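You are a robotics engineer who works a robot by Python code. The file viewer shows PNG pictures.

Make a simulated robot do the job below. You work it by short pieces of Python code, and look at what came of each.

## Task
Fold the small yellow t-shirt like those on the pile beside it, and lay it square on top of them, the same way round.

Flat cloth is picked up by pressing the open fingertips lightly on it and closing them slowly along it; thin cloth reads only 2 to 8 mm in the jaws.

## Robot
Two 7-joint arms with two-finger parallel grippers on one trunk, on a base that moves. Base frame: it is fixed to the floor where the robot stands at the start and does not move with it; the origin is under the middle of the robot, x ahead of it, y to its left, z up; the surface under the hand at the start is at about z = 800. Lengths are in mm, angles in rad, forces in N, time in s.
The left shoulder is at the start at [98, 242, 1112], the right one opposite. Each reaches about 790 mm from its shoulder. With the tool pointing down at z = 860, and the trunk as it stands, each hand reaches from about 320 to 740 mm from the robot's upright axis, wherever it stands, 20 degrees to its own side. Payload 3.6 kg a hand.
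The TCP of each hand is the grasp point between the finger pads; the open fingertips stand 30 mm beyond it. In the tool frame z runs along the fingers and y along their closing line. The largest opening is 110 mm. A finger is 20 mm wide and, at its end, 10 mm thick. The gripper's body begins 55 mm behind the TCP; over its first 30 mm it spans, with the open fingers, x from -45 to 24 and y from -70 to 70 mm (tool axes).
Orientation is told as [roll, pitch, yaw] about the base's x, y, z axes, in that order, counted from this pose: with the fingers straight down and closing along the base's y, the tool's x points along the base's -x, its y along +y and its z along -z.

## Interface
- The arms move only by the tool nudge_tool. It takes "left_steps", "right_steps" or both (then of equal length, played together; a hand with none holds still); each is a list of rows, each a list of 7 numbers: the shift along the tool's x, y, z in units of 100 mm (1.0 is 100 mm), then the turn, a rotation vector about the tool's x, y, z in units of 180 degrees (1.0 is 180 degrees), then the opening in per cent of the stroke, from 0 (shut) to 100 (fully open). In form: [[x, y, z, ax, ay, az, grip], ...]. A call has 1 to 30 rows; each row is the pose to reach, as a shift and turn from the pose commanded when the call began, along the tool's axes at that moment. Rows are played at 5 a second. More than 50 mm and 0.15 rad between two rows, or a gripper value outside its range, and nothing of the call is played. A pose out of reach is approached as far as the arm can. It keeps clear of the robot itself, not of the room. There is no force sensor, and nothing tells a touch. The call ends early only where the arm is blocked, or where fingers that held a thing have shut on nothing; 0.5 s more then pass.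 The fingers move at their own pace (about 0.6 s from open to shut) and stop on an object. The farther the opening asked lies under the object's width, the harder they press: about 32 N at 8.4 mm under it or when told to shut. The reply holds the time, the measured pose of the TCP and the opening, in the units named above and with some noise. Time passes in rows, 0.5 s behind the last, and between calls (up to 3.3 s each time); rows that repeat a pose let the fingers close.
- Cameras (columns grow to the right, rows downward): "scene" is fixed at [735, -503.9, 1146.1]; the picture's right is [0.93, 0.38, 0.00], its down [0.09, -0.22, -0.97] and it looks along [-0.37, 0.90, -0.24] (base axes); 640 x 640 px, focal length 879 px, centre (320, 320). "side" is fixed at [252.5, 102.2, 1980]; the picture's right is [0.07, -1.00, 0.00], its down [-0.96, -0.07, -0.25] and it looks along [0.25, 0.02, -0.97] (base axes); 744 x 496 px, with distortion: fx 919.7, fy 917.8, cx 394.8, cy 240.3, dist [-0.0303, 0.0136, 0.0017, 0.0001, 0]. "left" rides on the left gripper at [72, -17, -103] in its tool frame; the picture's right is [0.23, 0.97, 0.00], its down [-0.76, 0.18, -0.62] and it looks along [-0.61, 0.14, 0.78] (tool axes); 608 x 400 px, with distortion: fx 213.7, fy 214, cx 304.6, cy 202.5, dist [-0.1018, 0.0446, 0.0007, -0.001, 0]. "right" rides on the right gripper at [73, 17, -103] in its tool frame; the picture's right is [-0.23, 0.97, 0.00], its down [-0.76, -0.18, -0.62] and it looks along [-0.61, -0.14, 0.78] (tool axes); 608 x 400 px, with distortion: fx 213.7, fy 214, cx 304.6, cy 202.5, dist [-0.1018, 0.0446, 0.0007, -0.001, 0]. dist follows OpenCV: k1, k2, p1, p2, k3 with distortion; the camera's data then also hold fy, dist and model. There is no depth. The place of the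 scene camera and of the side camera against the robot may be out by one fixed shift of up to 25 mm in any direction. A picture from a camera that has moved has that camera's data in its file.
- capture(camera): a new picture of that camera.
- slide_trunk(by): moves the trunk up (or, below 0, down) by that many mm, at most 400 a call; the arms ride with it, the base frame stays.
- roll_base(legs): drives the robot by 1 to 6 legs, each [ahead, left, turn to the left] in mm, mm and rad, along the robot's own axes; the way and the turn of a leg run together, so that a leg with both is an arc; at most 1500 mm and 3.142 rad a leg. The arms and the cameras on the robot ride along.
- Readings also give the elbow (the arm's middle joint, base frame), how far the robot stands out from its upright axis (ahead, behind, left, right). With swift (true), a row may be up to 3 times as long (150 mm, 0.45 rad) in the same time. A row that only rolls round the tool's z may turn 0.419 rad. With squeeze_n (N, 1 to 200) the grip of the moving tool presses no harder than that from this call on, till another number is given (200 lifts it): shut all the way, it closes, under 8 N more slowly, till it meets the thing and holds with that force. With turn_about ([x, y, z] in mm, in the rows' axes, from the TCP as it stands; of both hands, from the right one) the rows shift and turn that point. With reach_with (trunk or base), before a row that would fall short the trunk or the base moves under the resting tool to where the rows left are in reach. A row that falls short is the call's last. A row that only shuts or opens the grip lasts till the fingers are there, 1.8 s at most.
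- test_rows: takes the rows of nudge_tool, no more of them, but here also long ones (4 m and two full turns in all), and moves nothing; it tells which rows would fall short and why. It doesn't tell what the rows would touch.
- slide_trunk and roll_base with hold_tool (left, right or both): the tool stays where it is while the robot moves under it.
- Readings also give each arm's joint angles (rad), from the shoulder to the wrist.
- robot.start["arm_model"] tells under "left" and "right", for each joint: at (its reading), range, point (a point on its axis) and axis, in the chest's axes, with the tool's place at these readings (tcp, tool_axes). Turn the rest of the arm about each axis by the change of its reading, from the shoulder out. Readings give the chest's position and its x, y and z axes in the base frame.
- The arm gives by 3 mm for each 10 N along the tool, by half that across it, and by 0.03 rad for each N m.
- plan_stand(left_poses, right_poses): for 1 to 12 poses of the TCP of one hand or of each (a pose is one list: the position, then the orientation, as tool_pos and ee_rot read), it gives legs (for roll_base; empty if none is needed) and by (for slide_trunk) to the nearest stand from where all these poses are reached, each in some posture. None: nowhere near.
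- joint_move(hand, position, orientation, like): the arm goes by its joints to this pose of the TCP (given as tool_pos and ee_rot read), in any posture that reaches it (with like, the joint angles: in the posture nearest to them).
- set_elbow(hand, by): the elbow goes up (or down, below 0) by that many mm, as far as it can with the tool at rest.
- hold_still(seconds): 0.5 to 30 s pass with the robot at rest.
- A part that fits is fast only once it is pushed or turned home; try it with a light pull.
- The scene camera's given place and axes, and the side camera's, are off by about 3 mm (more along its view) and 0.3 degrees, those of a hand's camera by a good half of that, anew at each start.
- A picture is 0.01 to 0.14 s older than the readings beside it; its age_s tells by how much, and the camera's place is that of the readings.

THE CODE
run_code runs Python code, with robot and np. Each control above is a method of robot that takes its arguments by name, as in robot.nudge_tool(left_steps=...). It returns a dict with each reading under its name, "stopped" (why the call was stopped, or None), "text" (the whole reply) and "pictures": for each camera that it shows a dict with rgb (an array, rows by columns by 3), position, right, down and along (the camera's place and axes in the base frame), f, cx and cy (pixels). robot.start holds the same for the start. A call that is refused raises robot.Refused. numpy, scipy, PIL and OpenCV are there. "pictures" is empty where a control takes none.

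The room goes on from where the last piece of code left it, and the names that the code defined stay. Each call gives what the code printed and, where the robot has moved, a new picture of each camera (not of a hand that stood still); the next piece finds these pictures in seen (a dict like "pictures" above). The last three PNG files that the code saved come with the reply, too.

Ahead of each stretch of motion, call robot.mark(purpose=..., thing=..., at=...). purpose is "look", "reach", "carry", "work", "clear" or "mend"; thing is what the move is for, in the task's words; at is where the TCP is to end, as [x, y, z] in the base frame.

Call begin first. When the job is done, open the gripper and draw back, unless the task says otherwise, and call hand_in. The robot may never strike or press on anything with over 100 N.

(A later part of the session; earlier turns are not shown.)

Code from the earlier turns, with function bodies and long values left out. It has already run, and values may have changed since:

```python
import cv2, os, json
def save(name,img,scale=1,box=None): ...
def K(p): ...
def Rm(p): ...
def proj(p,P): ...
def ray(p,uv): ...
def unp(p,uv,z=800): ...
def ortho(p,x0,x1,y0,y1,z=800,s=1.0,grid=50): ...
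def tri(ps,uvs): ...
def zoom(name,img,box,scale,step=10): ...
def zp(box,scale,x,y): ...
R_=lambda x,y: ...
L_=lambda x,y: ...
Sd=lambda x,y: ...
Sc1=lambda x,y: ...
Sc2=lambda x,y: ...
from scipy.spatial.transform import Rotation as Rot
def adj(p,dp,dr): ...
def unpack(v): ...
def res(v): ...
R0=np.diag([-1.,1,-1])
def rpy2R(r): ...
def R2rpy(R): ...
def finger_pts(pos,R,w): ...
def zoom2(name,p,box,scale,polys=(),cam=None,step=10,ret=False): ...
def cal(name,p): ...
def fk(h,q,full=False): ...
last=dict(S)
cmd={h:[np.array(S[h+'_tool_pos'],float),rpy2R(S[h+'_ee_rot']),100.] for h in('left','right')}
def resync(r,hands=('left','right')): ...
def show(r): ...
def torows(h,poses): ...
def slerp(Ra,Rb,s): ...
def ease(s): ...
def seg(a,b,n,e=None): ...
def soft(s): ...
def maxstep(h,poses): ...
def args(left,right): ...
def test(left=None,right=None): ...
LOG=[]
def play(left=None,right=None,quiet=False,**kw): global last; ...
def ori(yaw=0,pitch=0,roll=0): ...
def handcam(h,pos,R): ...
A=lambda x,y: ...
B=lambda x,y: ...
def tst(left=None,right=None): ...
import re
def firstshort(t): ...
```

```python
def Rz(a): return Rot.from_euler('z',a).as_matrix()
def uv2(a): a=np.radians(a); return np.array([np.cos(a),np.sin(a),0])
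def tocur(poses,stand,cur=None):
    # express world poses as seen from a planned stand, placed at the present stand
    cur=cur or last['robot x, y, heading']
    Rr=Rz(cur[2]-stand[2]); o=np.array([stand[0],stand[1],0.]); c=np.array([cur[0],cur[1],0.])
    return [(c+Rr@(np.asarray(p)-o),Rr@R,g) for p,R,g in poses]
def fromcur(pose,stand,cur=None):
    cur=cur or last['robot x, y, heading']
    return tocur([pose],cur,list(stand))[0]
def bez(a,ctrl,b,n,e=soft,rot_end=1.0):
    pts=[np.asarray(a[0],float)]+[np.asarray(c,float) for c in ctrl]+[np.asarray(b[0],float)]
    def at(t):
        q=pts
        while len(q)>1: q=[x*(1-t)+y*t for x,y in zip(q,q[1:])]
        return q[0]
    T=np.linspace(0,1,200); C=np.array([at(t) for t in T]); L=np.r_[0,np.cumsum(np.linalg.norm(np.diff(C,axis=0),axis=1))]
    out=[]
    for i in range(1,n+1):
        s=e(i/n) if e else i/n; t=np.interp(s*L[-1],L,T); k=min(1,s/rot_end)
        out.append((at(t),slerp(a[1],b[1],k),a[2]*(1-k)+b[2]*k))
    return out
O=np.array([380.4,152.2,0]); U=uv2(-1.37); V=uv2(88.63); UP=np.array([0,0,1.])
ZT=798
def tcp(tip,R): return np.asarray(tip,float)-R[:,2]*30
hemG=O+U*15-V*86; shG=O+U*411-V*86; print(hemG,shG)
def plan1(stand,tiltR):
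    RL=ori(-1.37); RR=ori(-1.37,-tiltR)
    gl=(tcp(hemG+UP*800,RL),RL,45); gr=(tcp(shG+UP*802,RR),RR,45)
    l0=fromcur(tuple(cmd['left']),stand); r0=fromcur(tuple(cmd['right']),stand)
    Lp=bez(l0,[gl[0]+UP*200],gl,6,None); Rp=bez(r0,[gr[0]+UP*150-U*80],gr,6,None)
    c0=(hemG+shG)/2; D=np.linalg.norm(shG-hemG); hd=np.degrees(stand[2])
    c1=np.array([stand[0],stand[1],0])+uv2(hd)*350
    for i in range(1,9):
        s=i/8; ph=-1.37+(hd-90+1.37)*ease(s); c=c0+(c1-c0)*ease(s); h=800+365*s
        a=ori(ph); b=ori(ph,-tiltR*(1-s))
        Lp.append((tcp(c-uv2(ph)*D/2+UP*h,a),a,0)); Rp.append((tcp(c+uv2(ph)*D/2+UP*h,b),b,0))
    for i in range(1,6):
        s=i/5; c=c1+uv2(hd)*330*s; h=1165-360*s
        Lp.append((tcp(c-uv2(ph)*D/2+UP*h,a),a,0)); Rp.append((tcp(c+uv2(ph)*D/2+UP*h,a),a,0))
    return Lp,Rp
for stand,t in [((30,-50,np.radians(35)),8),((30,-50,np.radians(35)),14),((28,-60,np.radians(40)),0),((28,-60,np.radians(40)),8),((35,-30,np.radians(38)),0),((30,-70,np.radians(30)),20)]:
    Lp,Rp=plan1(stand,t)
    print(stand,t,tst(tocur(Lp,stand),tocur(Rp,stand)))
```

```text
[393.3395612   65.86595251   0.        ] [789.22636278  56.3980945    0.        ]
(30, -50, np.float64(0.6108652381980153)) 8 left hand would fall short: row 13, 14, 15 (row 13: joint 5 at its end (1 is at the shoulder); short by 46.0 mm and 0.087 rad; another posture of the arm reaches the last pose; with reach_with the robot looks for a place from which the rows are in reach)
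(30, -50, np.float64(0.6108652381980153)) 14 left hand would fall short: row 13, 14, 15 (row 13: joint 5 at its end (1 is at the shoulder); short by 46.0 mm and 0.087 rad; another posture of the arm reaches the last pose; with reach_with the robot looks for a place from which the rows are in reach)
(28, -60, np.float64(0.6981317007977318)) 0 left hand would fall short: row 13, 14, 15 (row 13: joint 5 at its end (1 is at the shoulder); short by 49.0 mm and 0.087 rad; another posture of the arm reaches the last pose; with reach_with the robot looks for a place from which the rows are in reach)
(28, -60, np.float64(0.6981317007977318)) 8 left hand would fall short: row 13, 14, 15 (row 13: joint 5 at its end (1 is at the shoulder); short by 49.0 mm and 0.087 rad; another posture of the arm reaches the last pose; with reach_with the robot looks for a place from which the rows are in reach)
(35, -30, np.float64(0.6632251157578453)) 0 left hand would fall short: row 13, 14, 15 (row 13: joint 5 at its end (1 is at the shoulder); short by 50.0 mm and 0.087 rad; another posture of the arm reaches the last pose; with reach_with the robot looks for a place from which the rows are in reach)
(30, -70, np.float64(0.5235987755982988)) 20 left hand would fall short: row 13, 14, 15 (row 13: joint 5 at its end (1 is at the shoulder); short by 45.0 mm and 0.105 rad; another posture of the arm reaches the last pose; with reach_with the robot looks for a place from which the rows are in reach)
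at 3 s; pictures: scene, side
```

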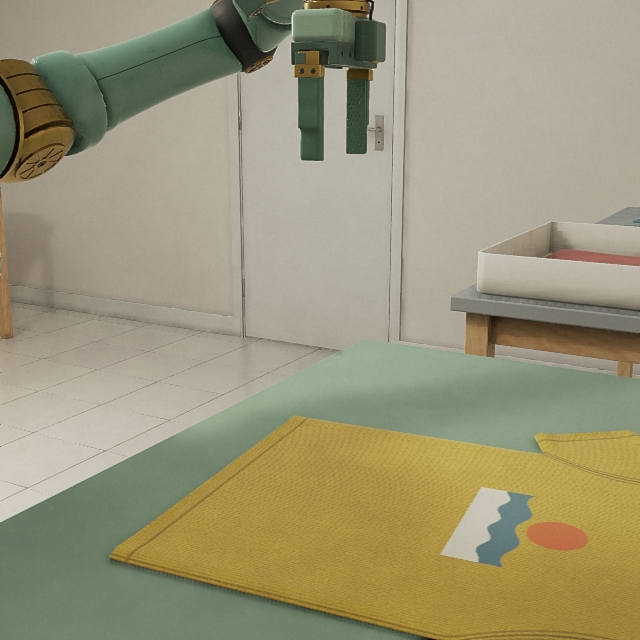

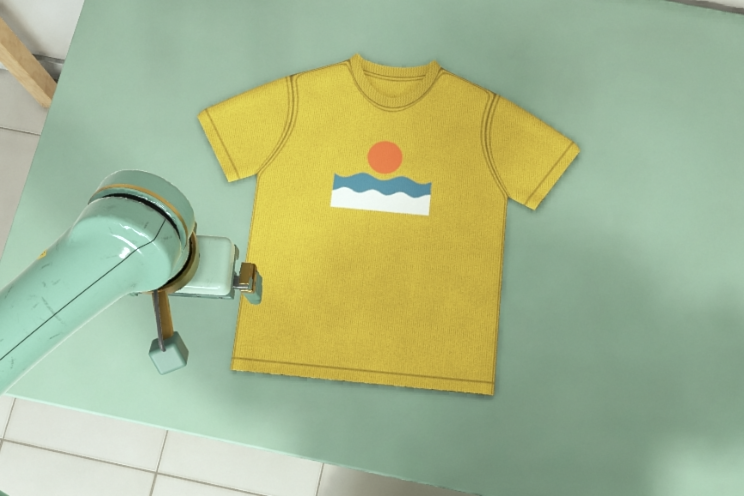

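```python
def orl(ph,inw=0,fwd=0):
    # line direction ph; inw>0: fingers lean toward +line direction; fwd>0: fingers lean toward the line's left normal
    return Rz(np.radians(ph))@Rot.from_euler('x',fwd,degrees=True).as_matrix()@Rot.from_euler('y',-inw,degrees=True).as_matrix()@R0
print(orl(0,20,0)[:,2],orl(0,0,20)[:,2])
def plan1(stand,tiltR,inw,fwd,x1=345,y1=0,H=360,xe=675):
    RL=ori(-1.37); RR=ori(-1.37,-tiltR)
    gl=(tcp(hemG+UP*800,RL),RL,45); gr=(tcp(shG+UP*802,RR),RR,45)
    l0=fromcur(tuple(cmd['left']),stand); r0=fromcur(tuple(cmd['right']),stand)
    Lp=bez(l0,[gl[0]+UP*200],gl,6,None); Rp=bez(r0,[gr[0]+UP*150-U*80],gr,6,None)
    c0=(hemG+shG)/2; D=np.linalg.norm(shG-hemG); hd=np.degrees(stand[2])
    c1=np.array([stand[0],stand[1],0])+uv2(hd)*x1+uv2(hd+90)*y1
    for i in range(1,9):
        s=i/8; ph=-1.37+(hd-90+1.37)*ease(s); c=c0+(c1-c0)*ease(s); h=800+H*s
        a=orl(ph,inw*s,fwd*s); b=orl(ph,tiltR*(1-s)-inw*s,fwd*s)
        Lp.append((tcp(c-uv2(ph)*D/2+UP*h,a),a,0)); Rp.append((tcp(c+uv2(ph)*D/2+UP*h,b),b,0))
    for i in range(1,7):
        s=i/6; c=c1+uv2(hd)*(xe-x1)*s; h=800+H-(H-5)*s
        a=orl(ph,inw*(1-s),fwd*(1-s)); b=orl(ph,-inw*(1-s),fwd*(1-s))
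        Lp.append((tcp(c-uv2(ph)*D/2+UP*h,a),a,0)); Rp.append((tcp(c+uv2(ph)*D/2+UP*h,b),b,0))
    return Lp,Rp
stand=(33,-40,np.radians(38))
for inw,fwd in [(10,0),(20,0),(30,0),(0,15),(0,30),(15,15),(20,-15)]:
    Lp,Rp=plan1(stand,0,inw,fwd)
    print(inw,fwd,tst(tocur(Lp,stand),tocur(Rp,stand))[:330])
```

```text
[ 0.34202014  0.         -0.93969262] [ 0.          0.34202014 -0.93969262]
10 0 left hand would fall short: row 13, 14, 15 (row 13: joint 5 at its end (1 is at the shoulder); short by 33.0 mm and 0.07 rad; another posture of the arm reaches the last pose; with reach_with the robot looks for a place from which the rows are in reach)
20 0 left hand would fall short: row 13, 14, 15 (row 13: joint 5 at its end (1 is at the shoulder); short by 22.0 mm and 0.052 rad; another posture of the arm reaches the last pose; with reach_with the robot looks for a place from which the rows are in reach)
30 0 left hand would fall short: row 13, 14, 15 (row 13: joint 5 at its end (1 is at the shoulder); short by 9.0 mm and 0.035 rad; another posture of the arm reaches the last pose; with reach_with the robot looks for a place from which the rows are in reach)
0 15 left hand would fall short: row 14 (row 14: joint 1, 5 at its end (1 is at the shoulder); short by 30.0 mm and 0.035 rad; another posture of the arm reaches the last pose; with reach_with the robot looks for a place from which the rows are in reach)
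0 30 every row is in reach
15 15 left hand would fall short: row 14 (row 14: joint 1, 5 at its end (1 is at the shoulder); short by 11.0 mm and 0.017 rad; another posture of the arm reaches the last pose; with reach_with the robot looks for a place from which the rows are in reach)
20 -15 left hand would fall short: row 12, 13, 14, 15, 16 (row 12: joint 5 at its end (1 is at the shoulder); short by 7.0 mm and 0.017 rad; another posture of the arm reaches the last pose; with reach_with the robot looks for a place from which the rows are in reach)
at 3 s; pictures: scene, side
```

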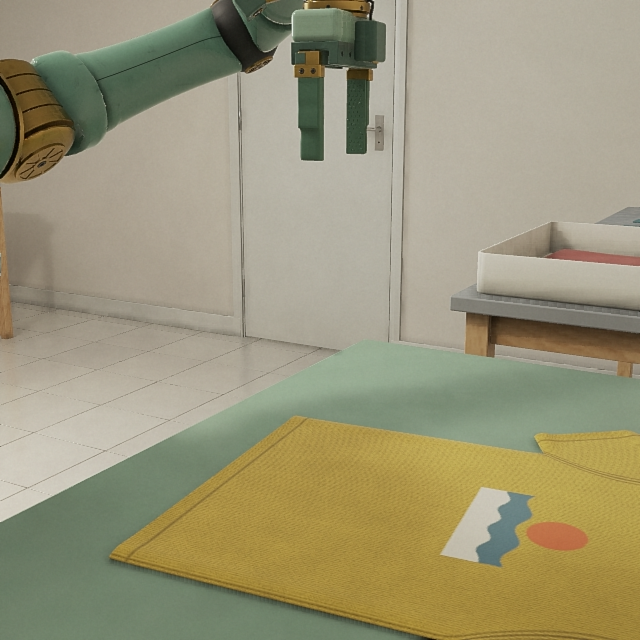

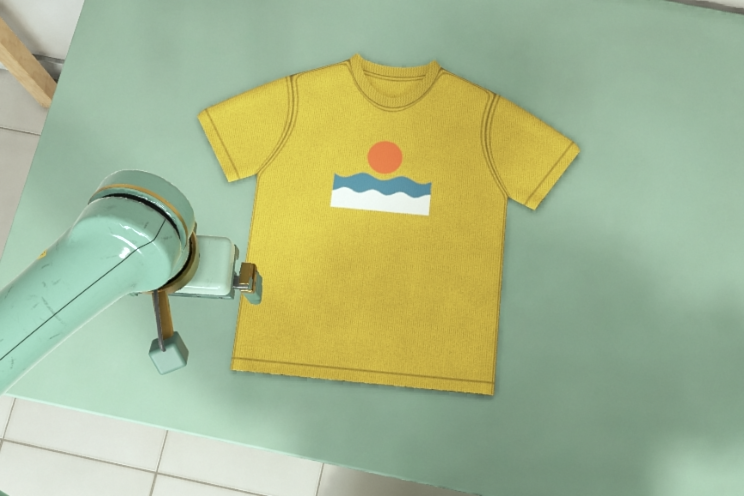

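```python
def leg_to(x,y,th):
    c=last['robot x, y, heading']; d=Rz(-c[2])[:2,:2]@np.array([x-c[0],y-c[1]]); t=th-c[2]
    if abs(t)>1e-3:
        M=np.array([[np.sin(t),-(1-np.cos(t))],[1-np.cos(t),np.sin(t)]])/t; d=np.linalg.solve(M,d)
    return [float(d[0]),float(d[1]),float(t)]
def drive(x,y,th,hold=None):
    global last
    c=last['robot x, y, heading']; leg=leg_to(x,y,th); print('leg',np.round(leg,3))
    r=robot.roll_base(legs=[leg],**({'hold_tool':hold} if hold else {}))
    n=r['robot x, y, heading']
    for h in('left','right'):
        if not(hold in(h,'both')):
            p,R,g=tocur([tuple(cmd[h])],c,n)[0]; cmd[h]=[p,R,g]
    last=r; LOG.append(r); show(r)
    if r['stopped']: print(r['text'])
    return r
robot.mark(purpose='reach',thing='small yellow t-shirt',at=[393,66,830])
r=drive(33,-40,np.radians(38))
```

```text
leg [ 19.195 -49.931   0.662]
t 5.4 stopped None
left [ 180.   472.2 1111. ] d [0.3 1.5 0.2] rpy [-0.003, -0.004, 0.665] w 110.0 q [2.48, 1.1, -1.782, 1.934, 2.861, -2.316, 1.716] elb [-96.0, 501.1, 1214.0]
right [ 598.5 -171.8 1079.6] d [ 0.5  1.2 -0.4] rpy [-0.002, 0.002, -0.824] w 110.0 q [2.782, 1.536, -2.037, 2.0, -2.498, 2.751, -2.33] elb [475.0, -396.9, 1135.9]
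base [32.7, -42.8, 0.663] chest [96.0, 7.9, 1116.0] [0.7697, 0.5999, -0.2184] trunk [-229.0, 534.0] out [480.0, 320.0, 580.0, 620.0]
at 5 s; pictures: scene, right, left, side
```

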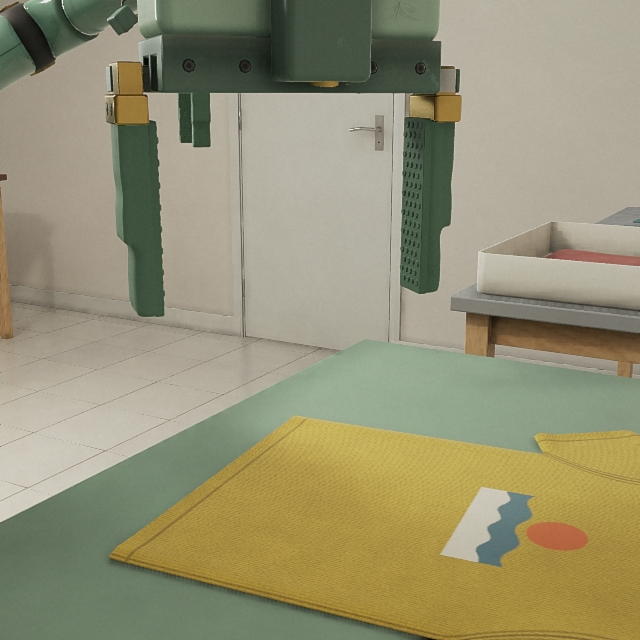

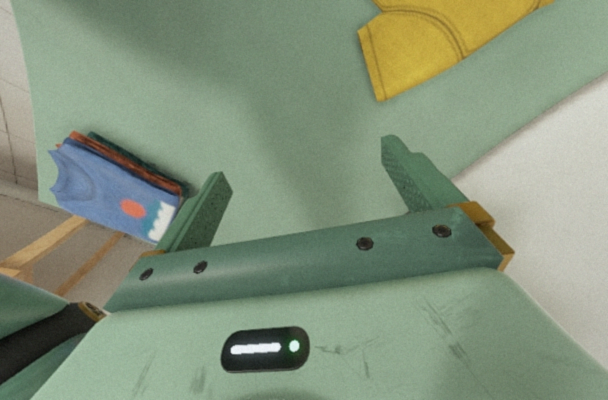

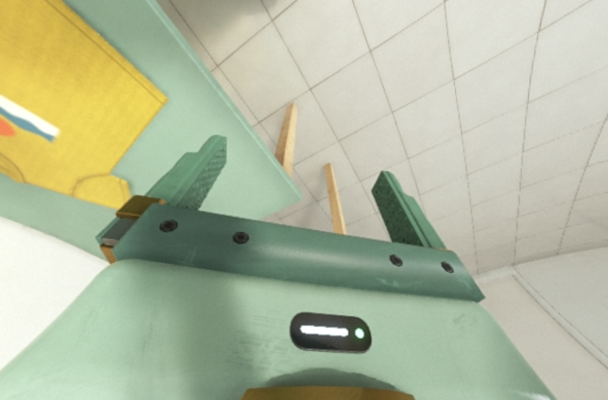

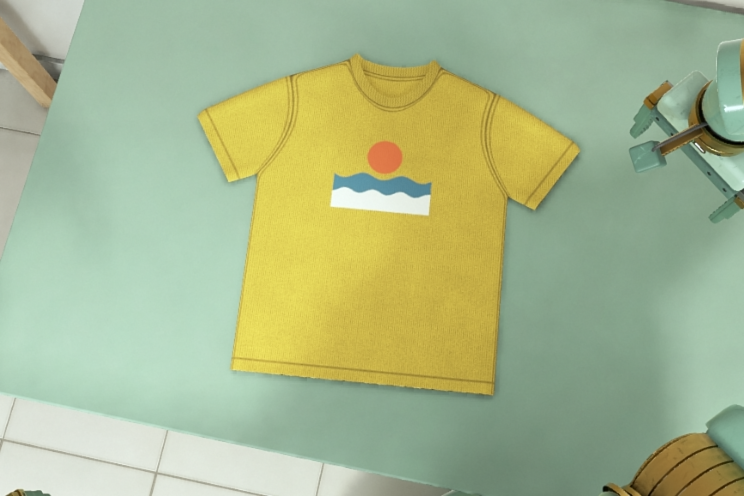

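```python
P2=dict(seen)
resync(last)
RL=ori(-1.37); RR=ori(-1.37)
gl=(tcp(hemG+UP*816,RL),RL,46); gr=(tcp(shG+UP*816,RR),RR,46)
n=18
Lp=bez(tuple(cmd['left']),[gl[0]+UP*230+V*40],gl,n,rot_end=0.9); Rp=bez(tuple(cmd['right']),[gr[0]+UP*170-U*60-V*30],gr,n,rot_end=0.9)
print(maxstep('left',Lp),maxstep('right',Rp))
t=tst(Lp+[(gl[0]-UP*22,RL,46)],Rp+[(gr[0]-UP*22,RR,46)]); print(t)
if t.startswith('every'):
    robot.mark(purpose='reach',thing='small yellow t-shirt',at=tcp(hemG+UP*800,RL).tolist())
    r=play(Lp,Rp)
```

```text
(np.float64(39.7), 0.053) (np.float64(27.4), 0.062)
every row is in reach
t 10.0 stopped None
left [393.6  65.6 846.2] d [ 0.3 -0.3  0.2] rpy [-0.002, -0.002, -0.026] w 51.5 q [1.751, -0.229, -1.778, 1.6, 2.016, -1.639, 1.642] elb [256.9, 315.1, 1095.1]
right [789.3  56.5 847. ] d [0.1 0.1 1. ] rpy [-0.002, -0.003, -0.025] w 51.8 q [1.77, 0.595, -1.887, 0.744, -1.815, 1.595, -2.805] elb [568.9, -123.1, 1098.0]
base [32.7, -42.7, 0.663] chest [96.2, 8.1, 1116.4] [0.7698, 0.5998, -0.2183] trunk [-229.0, 534.0] out [710.0, 320.0, 310.0, 470.0]
at 10 s; pictures: scene, right, left, side
```

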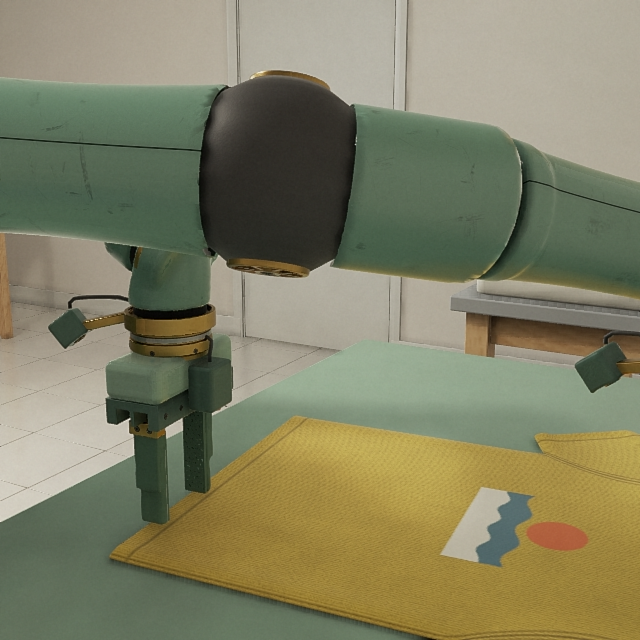

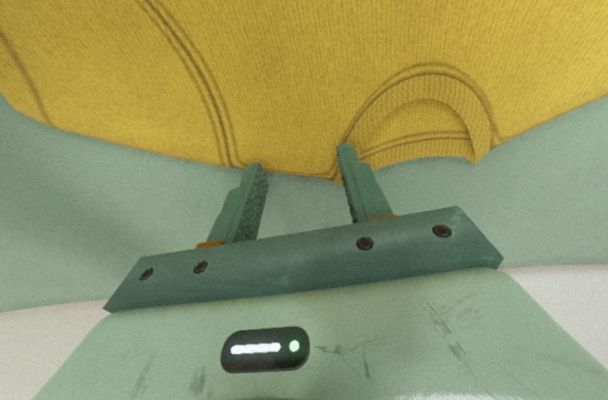

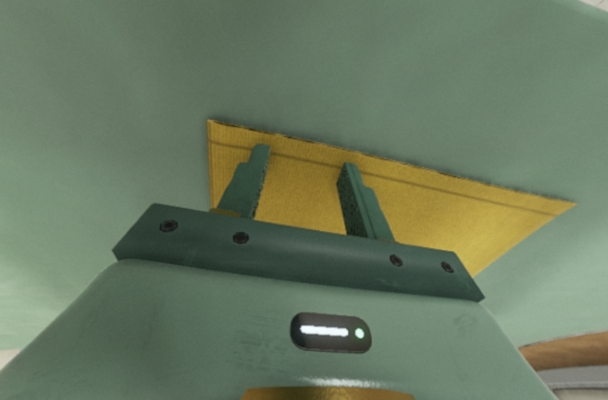

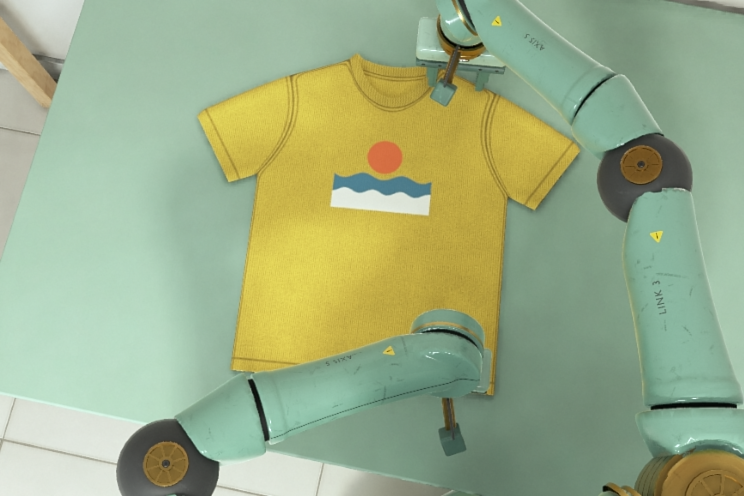

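```python
P3=dict(seen)
def ortho_marks(p,x0,x1,y0,y1,z,s,polys=(),grid=20):
    im=ortho(p,x0,x1,y0,y1,z,s,grid)
    for poly in polys:
        q=np.array([[(y1-a[1])*s,(x1-a[0])*s] for a in poly]).round().astype(np.int32)
        cv2.polylines(im,[q],True,(255,0,0),1,cv2.LINE_AA)
    return im
def fps(h): return finger_pts(last[h+'_tool_pos'],rpy2R(last[h+'_ee_rot']),last[h+'_grip_width'])
save('z1.png',ortho_marks(P3['left'],350,470,-40,340,802,3.5,fps('left')))
save('z2.png',ortho_marks(P3['right'],680,860,-130,260,802,3.5,fps('right')))
zoom('z3.png',P3['left']['rgb'],(190,100,600,230),3)
# scale match of the right hand picture to the side picture
ref=ortho(cal('side',P2['side']),690,835,-100,230,802,2,0)
g=lambda im: cv2.GaussianBlur(im[...,0].astype(np.float32)-im[...,2].astype(np.float32),(0,0),1.5)
for z in (796,799,802,805,808):
    a=ortho(P3['right'],700,770,-60,210,z,2,0)
    hp=lambda im: (lambda x: x-cv2.GaussianBlur(x,(0,0),6))(cv2.GaussianBlur(im[...,0].astype(np.float32),(0,0),1.5))
    m=cv2.matchTemplate(hp(ref),hp(a),cv2.TM_CCOEFF_NORMED); _,mx,_,loc=cv2.minMaxLoc(m)
    print(z,round(mx,3),'side-minus-hand dx',835-loc[1]/2-770,'dy',230-loc[0]/2-210)
```

```text
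796 0.244 side-minus-hand dx 1.0 dy 5.5
799 0.316 side-minus-hand dx 1.5 dy 4.0
802 0.339 side-minus-hand dx 2.0 dy 3.0
805 0.263 side-minus-hand dx 2.5 dy 2.0
808 0.205 side-minus-hand dx 3.5 dy 0.5
at 10 s; pictures: z1.png, z2.png, z3.png
```

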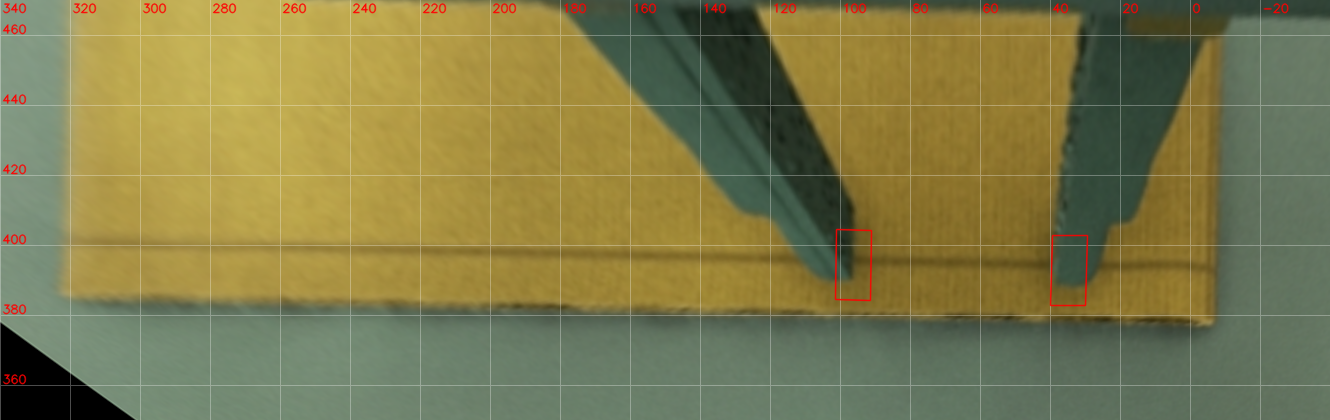

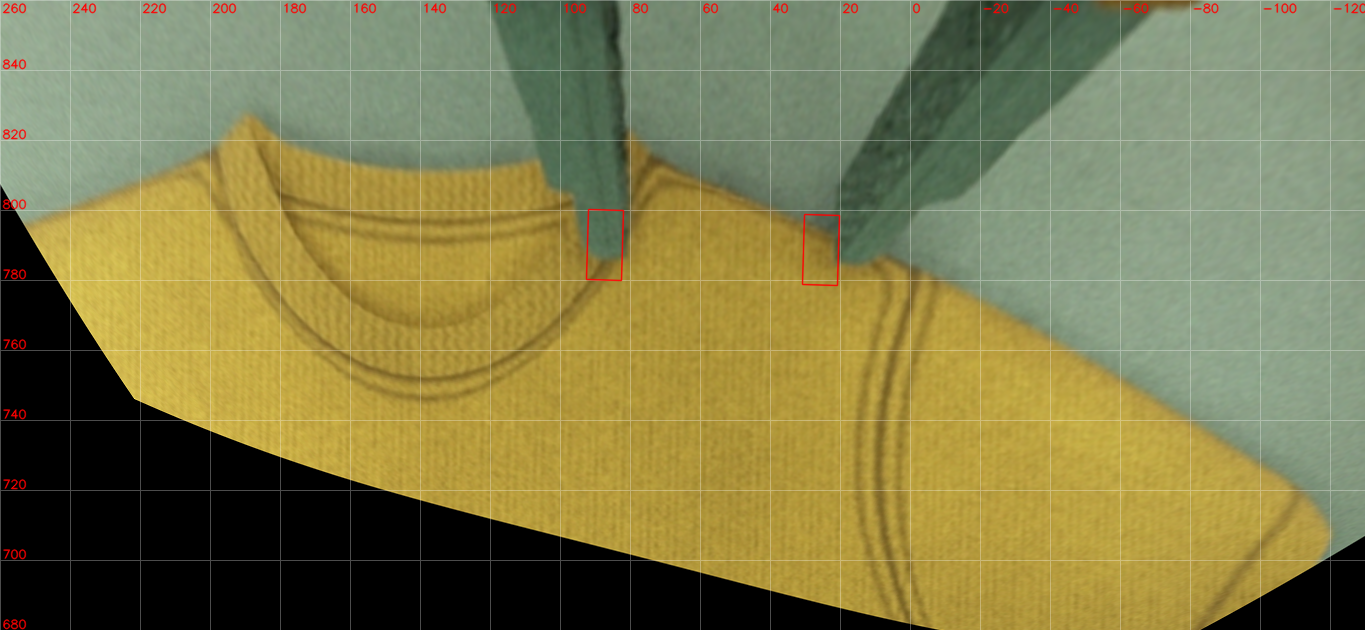

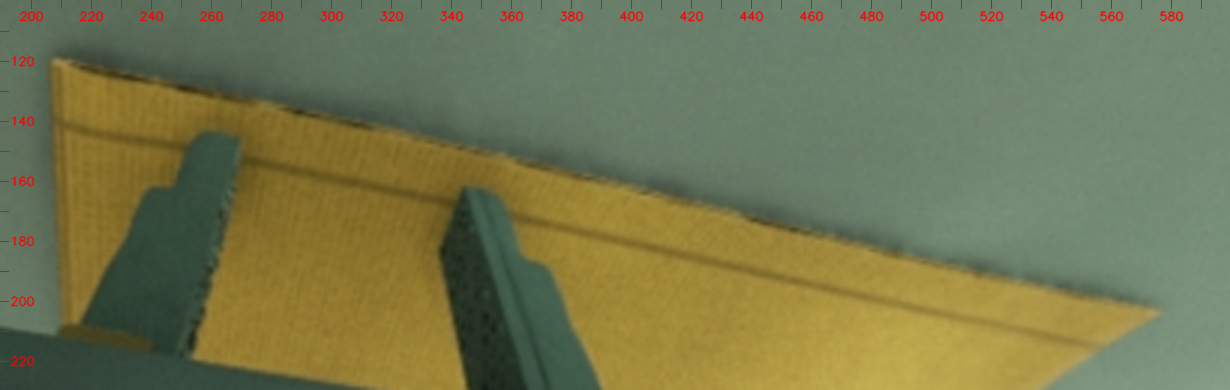

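```python
gL=np.array([395.5,73,0.]); gR=np.array([784,52.5,0.])
def down(h,xy,z,R,g,n=4):
    a=tuple(cmd[h]); b=(tcp(xy+UP*z,R),R,g)
    return bez(a,[b[0]+UP*(a[0][2]-b[0][2])*0.6],b,n,lambda s:1-(1-s)**1.6)
r=play(down('left',gL,798,RL,46),down('right',gR,797,RR,46))
```

```text
t 11.5 stopped None
left [395.6  72.1 833.2] d [ 0.1 -0.9  5.2] rpy [-0.002, 0.0, -0.023] w 51.1 q [1.721, -0.218, -1.798, 1.581, 1.986, -1.625, 1.616] elb [255.1, 317.9, 1085.0]
right [783.3  52.3 830.1] d [-0.7 -0.2  3.1] rpy [-0.002, -0.003, -0.025] w 49.0 q [1.738, 0.616, -1.878, 0.784, -1.817, 1.552, -2.765] elb [568.8, -128.9, 1089.9]
base [32.7, -42.8, 0.663] chest [94.9, 7.7, 1116.9] [0.7701, 0.5998, -0.217] trunk [-229.0, 534.0] out [700.0, 320.0, 310.0, 470.0]
at 11 s; pictures: scene, right, left, side
```

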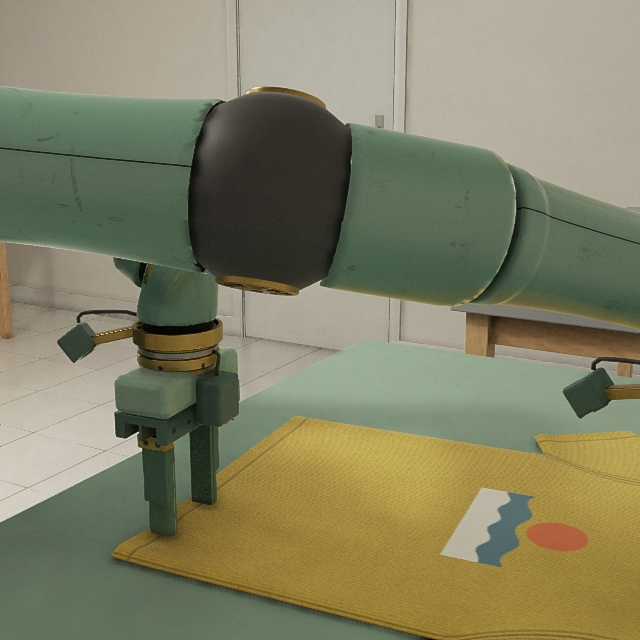

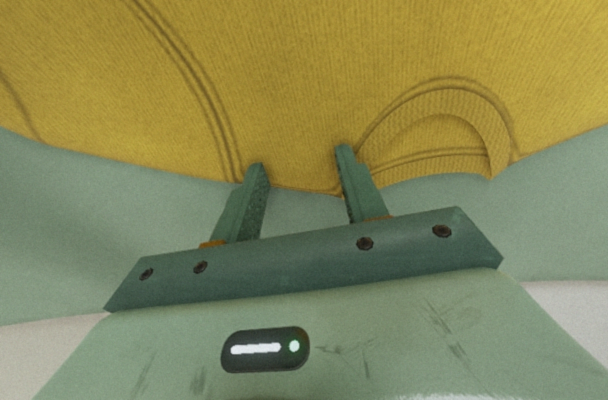

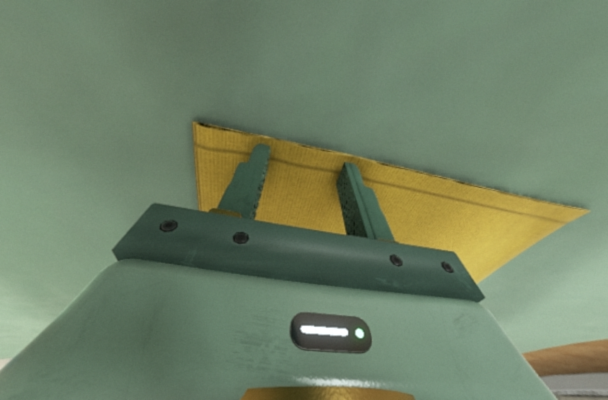

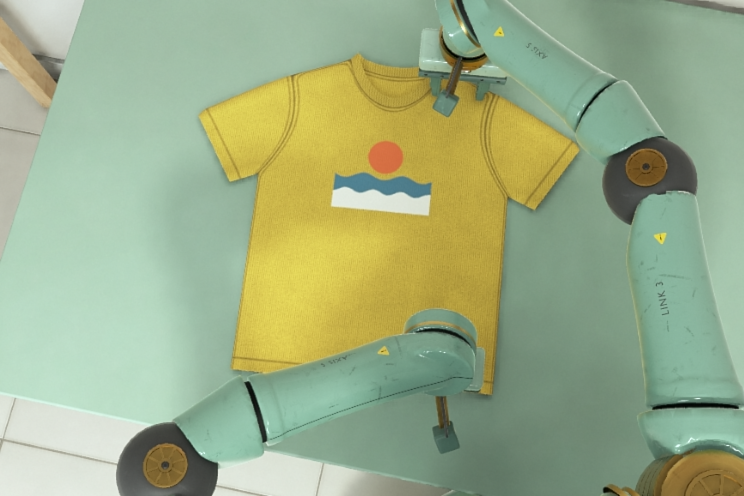

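```python
def closing(h,dz=0,n=9):
    p,R,g=cmd[h]; out=[]
    for i in range(1,n+1):
        out.append((p+UP*dz*min(1,i/2),R,g*(1-i/n)))
    return out
robot.mark(purpose='work',thing='small yellow t-shirt',at=cmd['left'][0].tolist())
r=play(closing('left',1.8),closing('right',0))
```

```text
t 18.7 stopped None
left [395.3  72.4 833.5] d [-0.2 -0.6  3.7] rpy [-0.002, -0.003, -0.023] w 6.2 q [1.723, -0.216, -1.798, 1.588, 1.981, -1.621, 1.62] elb [255.1, 319.1, 1086.1]
right [783.4  52.5 830.1] d [-0.6  0.   3.1] rpy [0.005, -0.002, -0.019] w 3.9 q [1.738, 0.621, -1.874, 0.789, -1.813, 1.548, -2.768] elb [569.0, -130.9, 1089.9]
base [32.7, -42.7, 0.663] chest [95.4, 7.9, 1116.7] [0.77, 0.5998, -0.2176] trunk [-229.0, 534.0] out [700.0, 320.0, 310.0, 470.0]
at 19 s; pictures: scene, right, left, side
```

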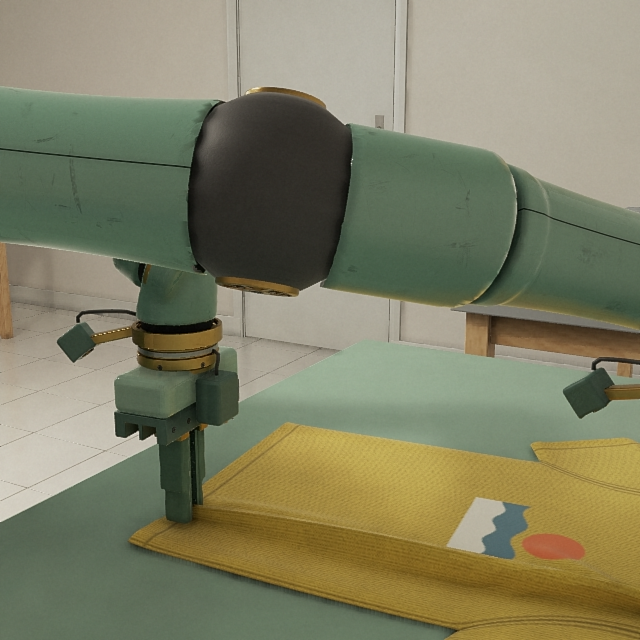

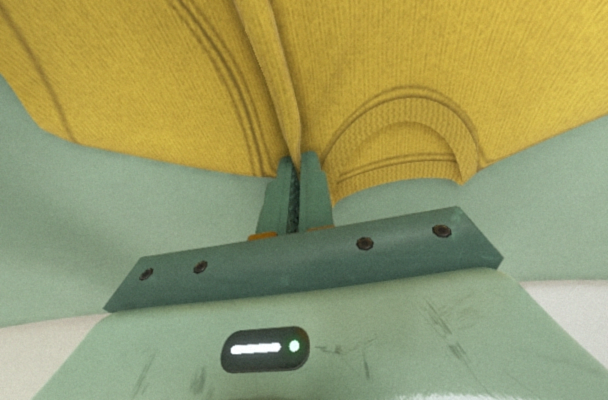

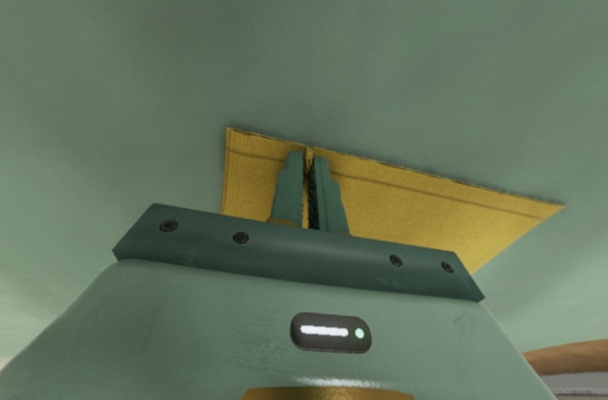

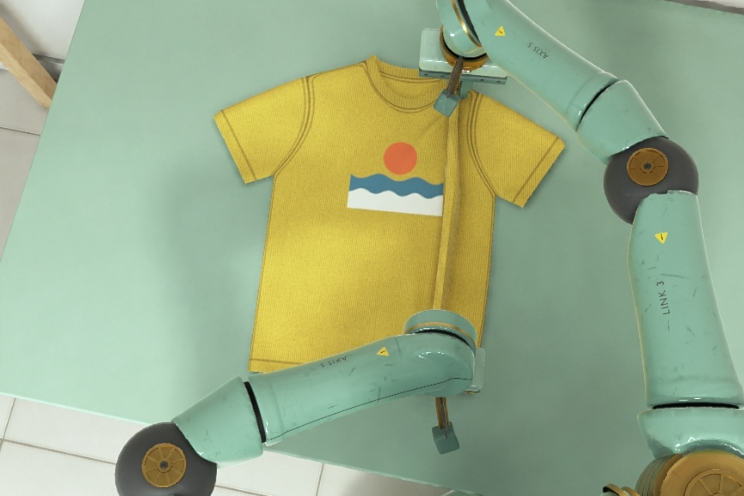

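```python
P4=dict(seen)
zoom('z1.png',P4['left']['rgb'],(220,115,400,215),7)
zoom('z2.png',P4['right']['rgb'],(220,70,400,215),6)
```

```text
at 19 s; pictures: z1.png, z2.png
```

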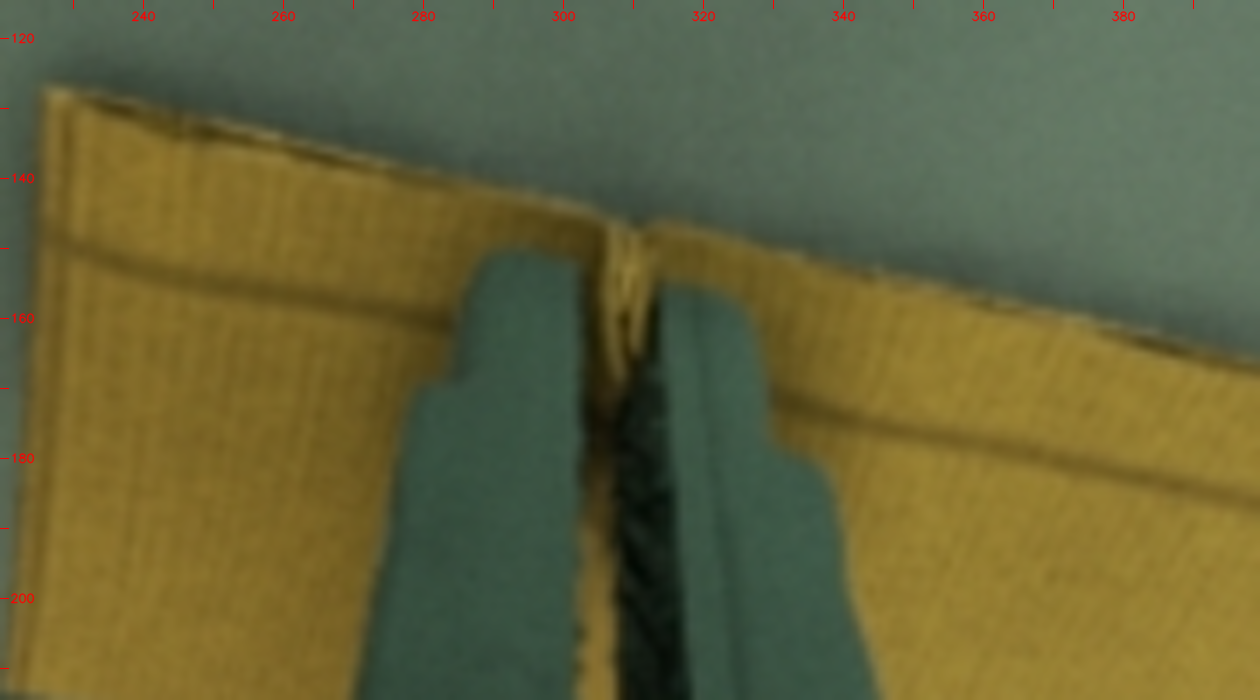

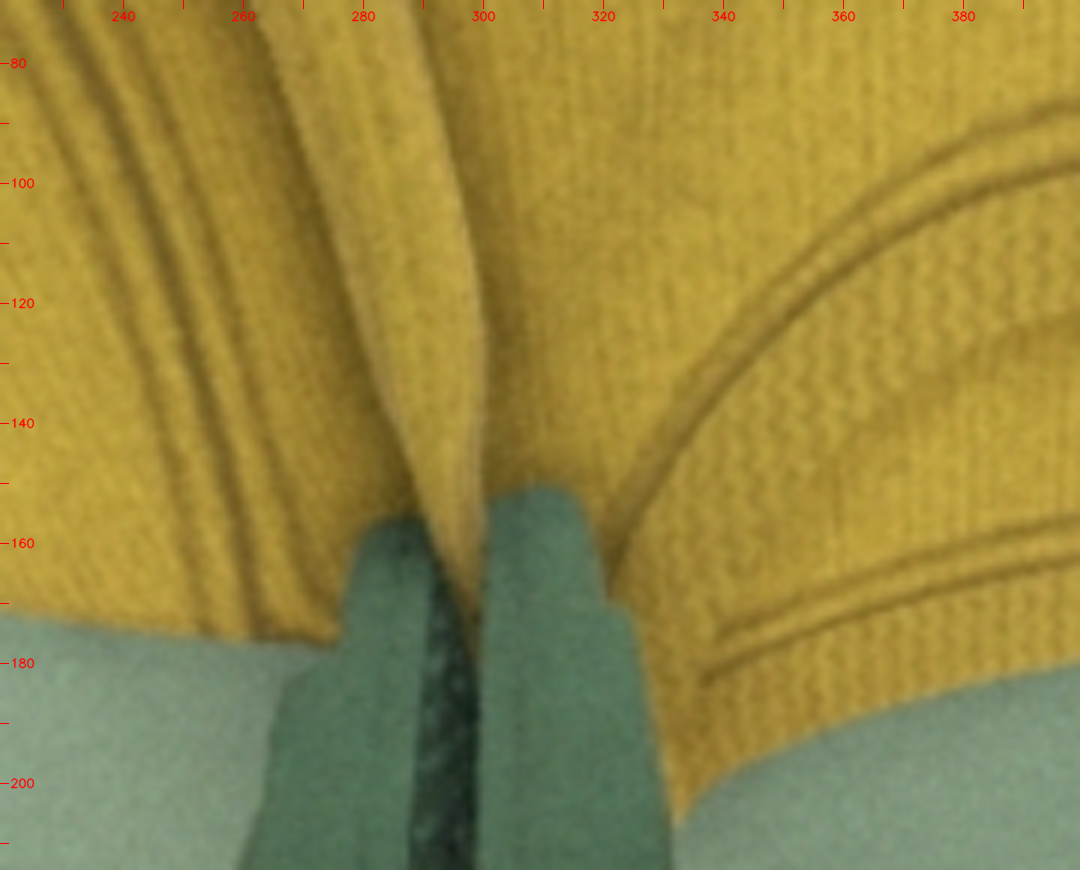

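```python
def tip(h): return cmd[h][0]+cmd[h][1][:,2]*30
b=last['robot x, y, heading']; hd=np.degrees(b[2])
tl,tr=tip('left'),tip('right'); c0=(tl+tr)/2; d0=tr-tl; D0=np.hypot(d0[0],d0[1]); ph0=np.degrees(np.arctan2(d0[1],d0[0])); print(D0,ph0)
c1=np.array([b[0],b[1],0])+uv2(hd)*345; D1=395; H=360
Lp=[];Rp=[]; n=20
for i in range(1,n+1):
    s=soft(i/n); e=ease(s); ph=ph0+(hd-90-ph0)*e; yaw=-1.37+(hd-90+1.37)*e
    c=c0+(c1-c0)*e; c[2]=800+H*s; D=D0+(D1-D0)*e
    a=orl(yaw,0,30*s)
    Lp.append((tcp(c-uv2(ph)*D/2+UP*2,a),a,0)); Rp.append((tcp(c+uv2(ph)*D/2,a),a,0))
print(maxstep('left',Lp),maxstep('right',Rp))
t=tst(Lp,Rp); print(t)
if t.startswith('every'):
    robot.mark(purpose='work',thing='small yellow t-shirt',at=Lp[-1][0].tolist())
    r=play(Lp,Rp)
```

```text
389.0404863250096 -3.02052808499454
(np.float64(38.6), 0.089) (np.float64(41.7), 0.089)
every row is in reach
t 23.2 stopped None
left [ 171.   316.8 1187.9] d [-0.2  0.7 -0.1] rpy [0.523, 0.0, -0.906] w 3.5 q [2.615, 0.927, -1.304, 2.375, 2.862, -2.227, 0.75] elb [-72.0, 477.8, 1271.0]
right [ 413.9    4.6 1186.8] d [-0.4 -0.2  0.8] rpy [0.52, -0.003, -0.903] w 3.9 q [2.625, 0.935, -1.319, 2.377, -1.854, 2.211, -0.845] elb [509.9, -273.1, 1271.0]
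base [32.6, -42.7, 0.663] chest [96.1, 8.3, 1116.0] [0.7698, 0.5996, -0.2189] trunk [-229.0, 534.0] out [350.0, 320.0, 540.0, 540.0]
at 23 s; pictures: scene, right, left, side
```

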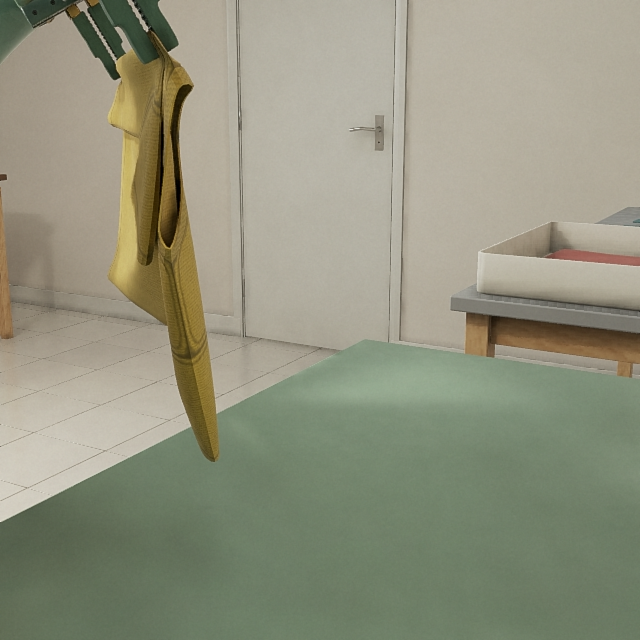

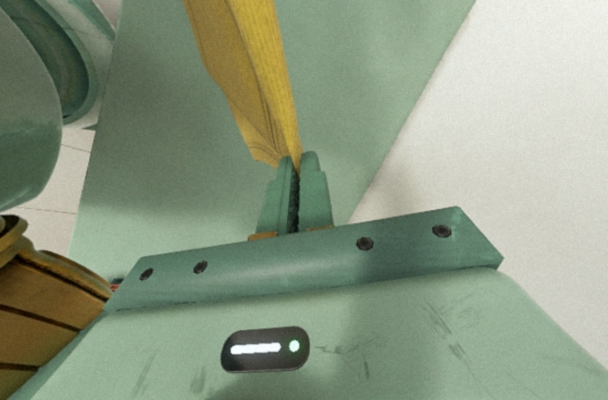

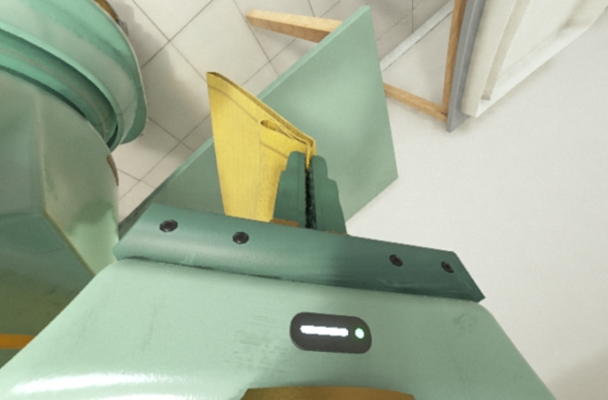

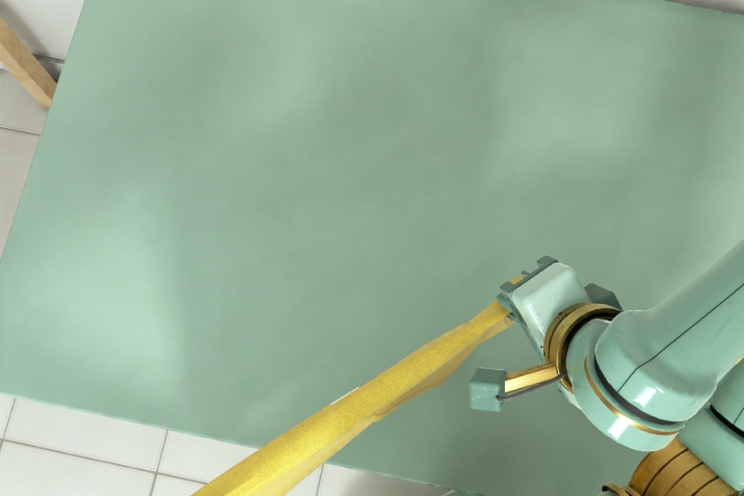

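```python
P5=dict(seen)
zoom('z1.png',P5['left']['rgb'],(195,55,375,235),6)
zoom('z2.png',P5['scene']['rgb'],(60,0,280,480),2)
sc=cal('scene',P5['scene'])
tl,tr=tip('left'),tip('right'); print(tl,tr)
u=(tr-tl)/np.linalg.norm(tr-tl)
for nm,px in [('sleeve tip',(214,461)),('flap sleeve tip',(146,264)),('hem corner',(109,276))]:
    d=ray(sc,px)[0]
    for s in (330,300,0,-15):
        t=((tl+u*s-sc['position'])@u)/(d@u); X=sc['position']+d*t; print(nm,s,X.round(0),'fwd',((X-tl)@uv2(38)).round(0))
```

```text
[ 183.05341536  325.30149523 1162.        ] [ 426.16962147   13.98251037 1160.        ]
sleeve tip 330 [412.  88. 842.] fwd 34.0
sleeve tip 300 [397. 114. 830.] fwd 39.0
sleeve tip 0 [248. 379. 702.] fwd 85.0
sleeve tip -15 [241. 392. 695.] fwd 87.0
flap sleeve tip 330 [ 375.   58. 1009.] fwd -13.0
flap sleeve tip 300 [ 359.   83. 1004.] fwd -11.0
flap sleeve tip 0 [193. 335. 950.] fwd 14.0
flap sleeve tip -15 [185. 347. 948.] fwd 15.0
hem corner 330 [ 353.   41. 1001.] fwd -41.0
hem corner 300 [336.  65. 995.] fwd -40.0
hem corner 0 [160. 309. 939.] fwd -28.0
hem corner -15 [152. 321. 936.] fwd -27.0
at 23 s; pictures: z1.png, z2.png
```

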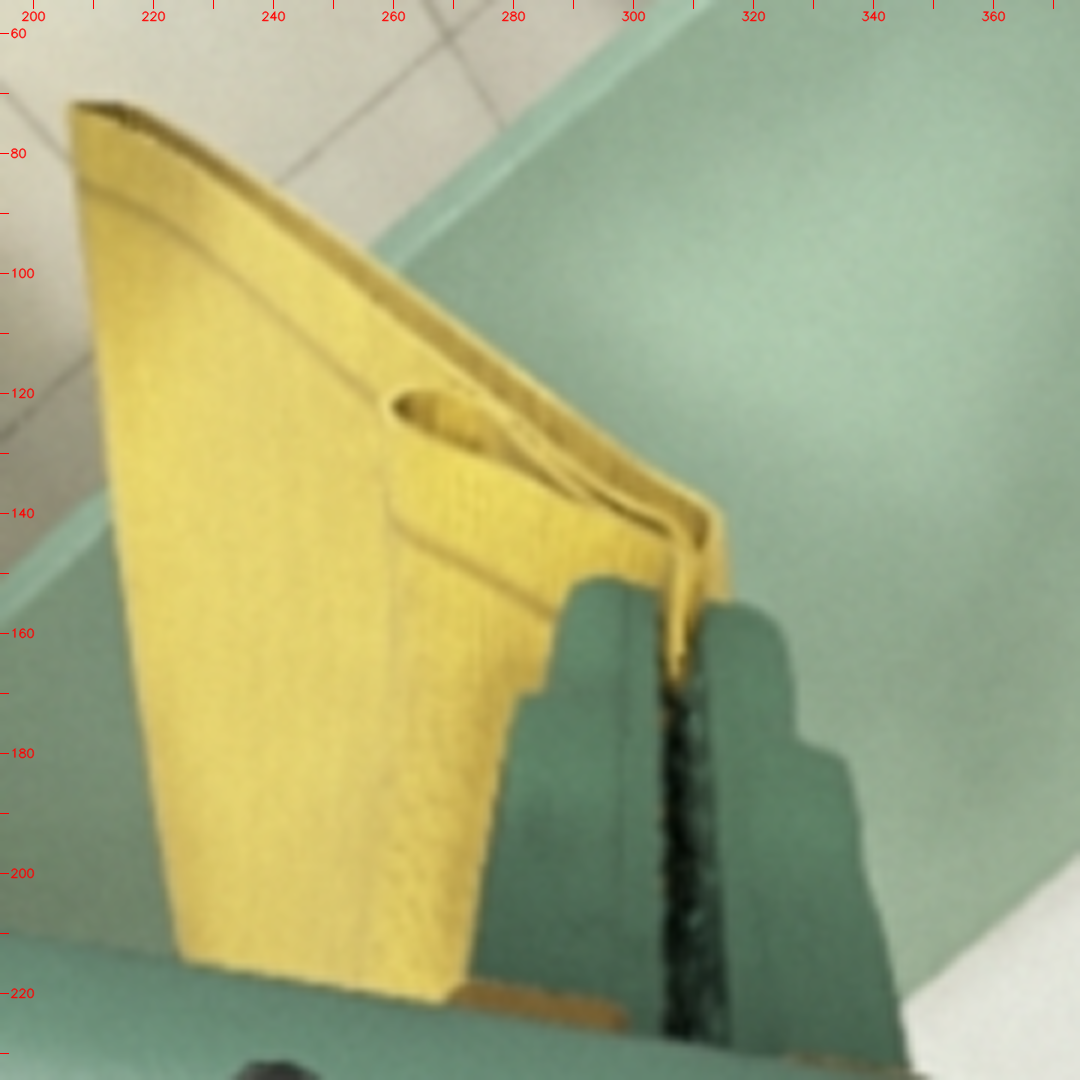

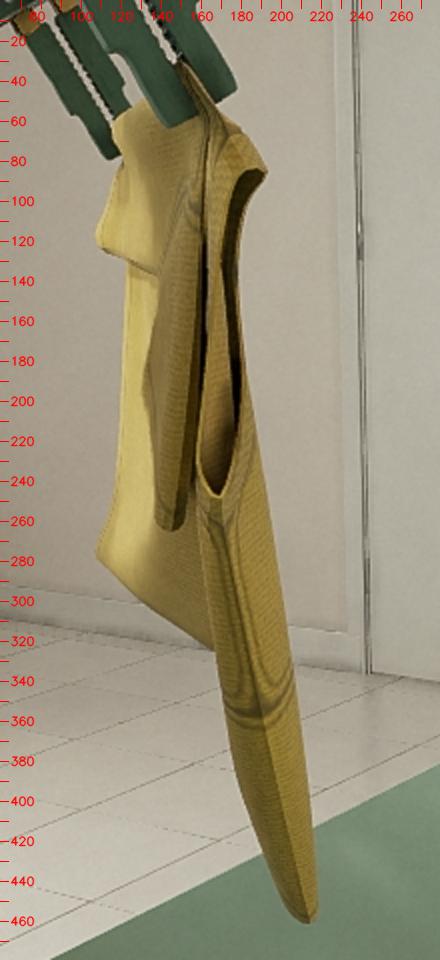

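```python
tg=(-75,-45,np.radians(7))
at=fromcur(tuple(cmd['left']),tg)[0]
robot.mark(purpose='work',thing='small yellow t-shirt',at=at.tolist())
r=drive(*tg)
```

```text
leg [-101.527   39.52    -0.541]
t 25.6 stopped None
left [ 228.1  193.  1188.6] d [ 0.9 -3.7  0.6] rpy [0.524, 0.002, -1.445] w 3.5 q [2.613, 0.923, -1.306, 2.372, 2.861, -2.227, 0.752] elb [102.9, 457.0, 1270.9]
right [ 275.4 -198.9 1187. ] d [-0.7 -3.7  1. ] rpy [0.524, 0.0, -1.445] w 3.9 q [2.623, 0.935, -1.316, 2.381, -1.854, 2.208, -0.836] elb [214.9, -485.8, 1270.7]
base [-75.9, -40.0, 0.124] chest [4.9, -32.5, 1116.0] [0.9687, 0.1186, -0.2183] trunk [-229.0, 534.0] out [350.0, 310.0, 540.0, 540.0]
at 26 s; pictures: scene, right, left, side
```

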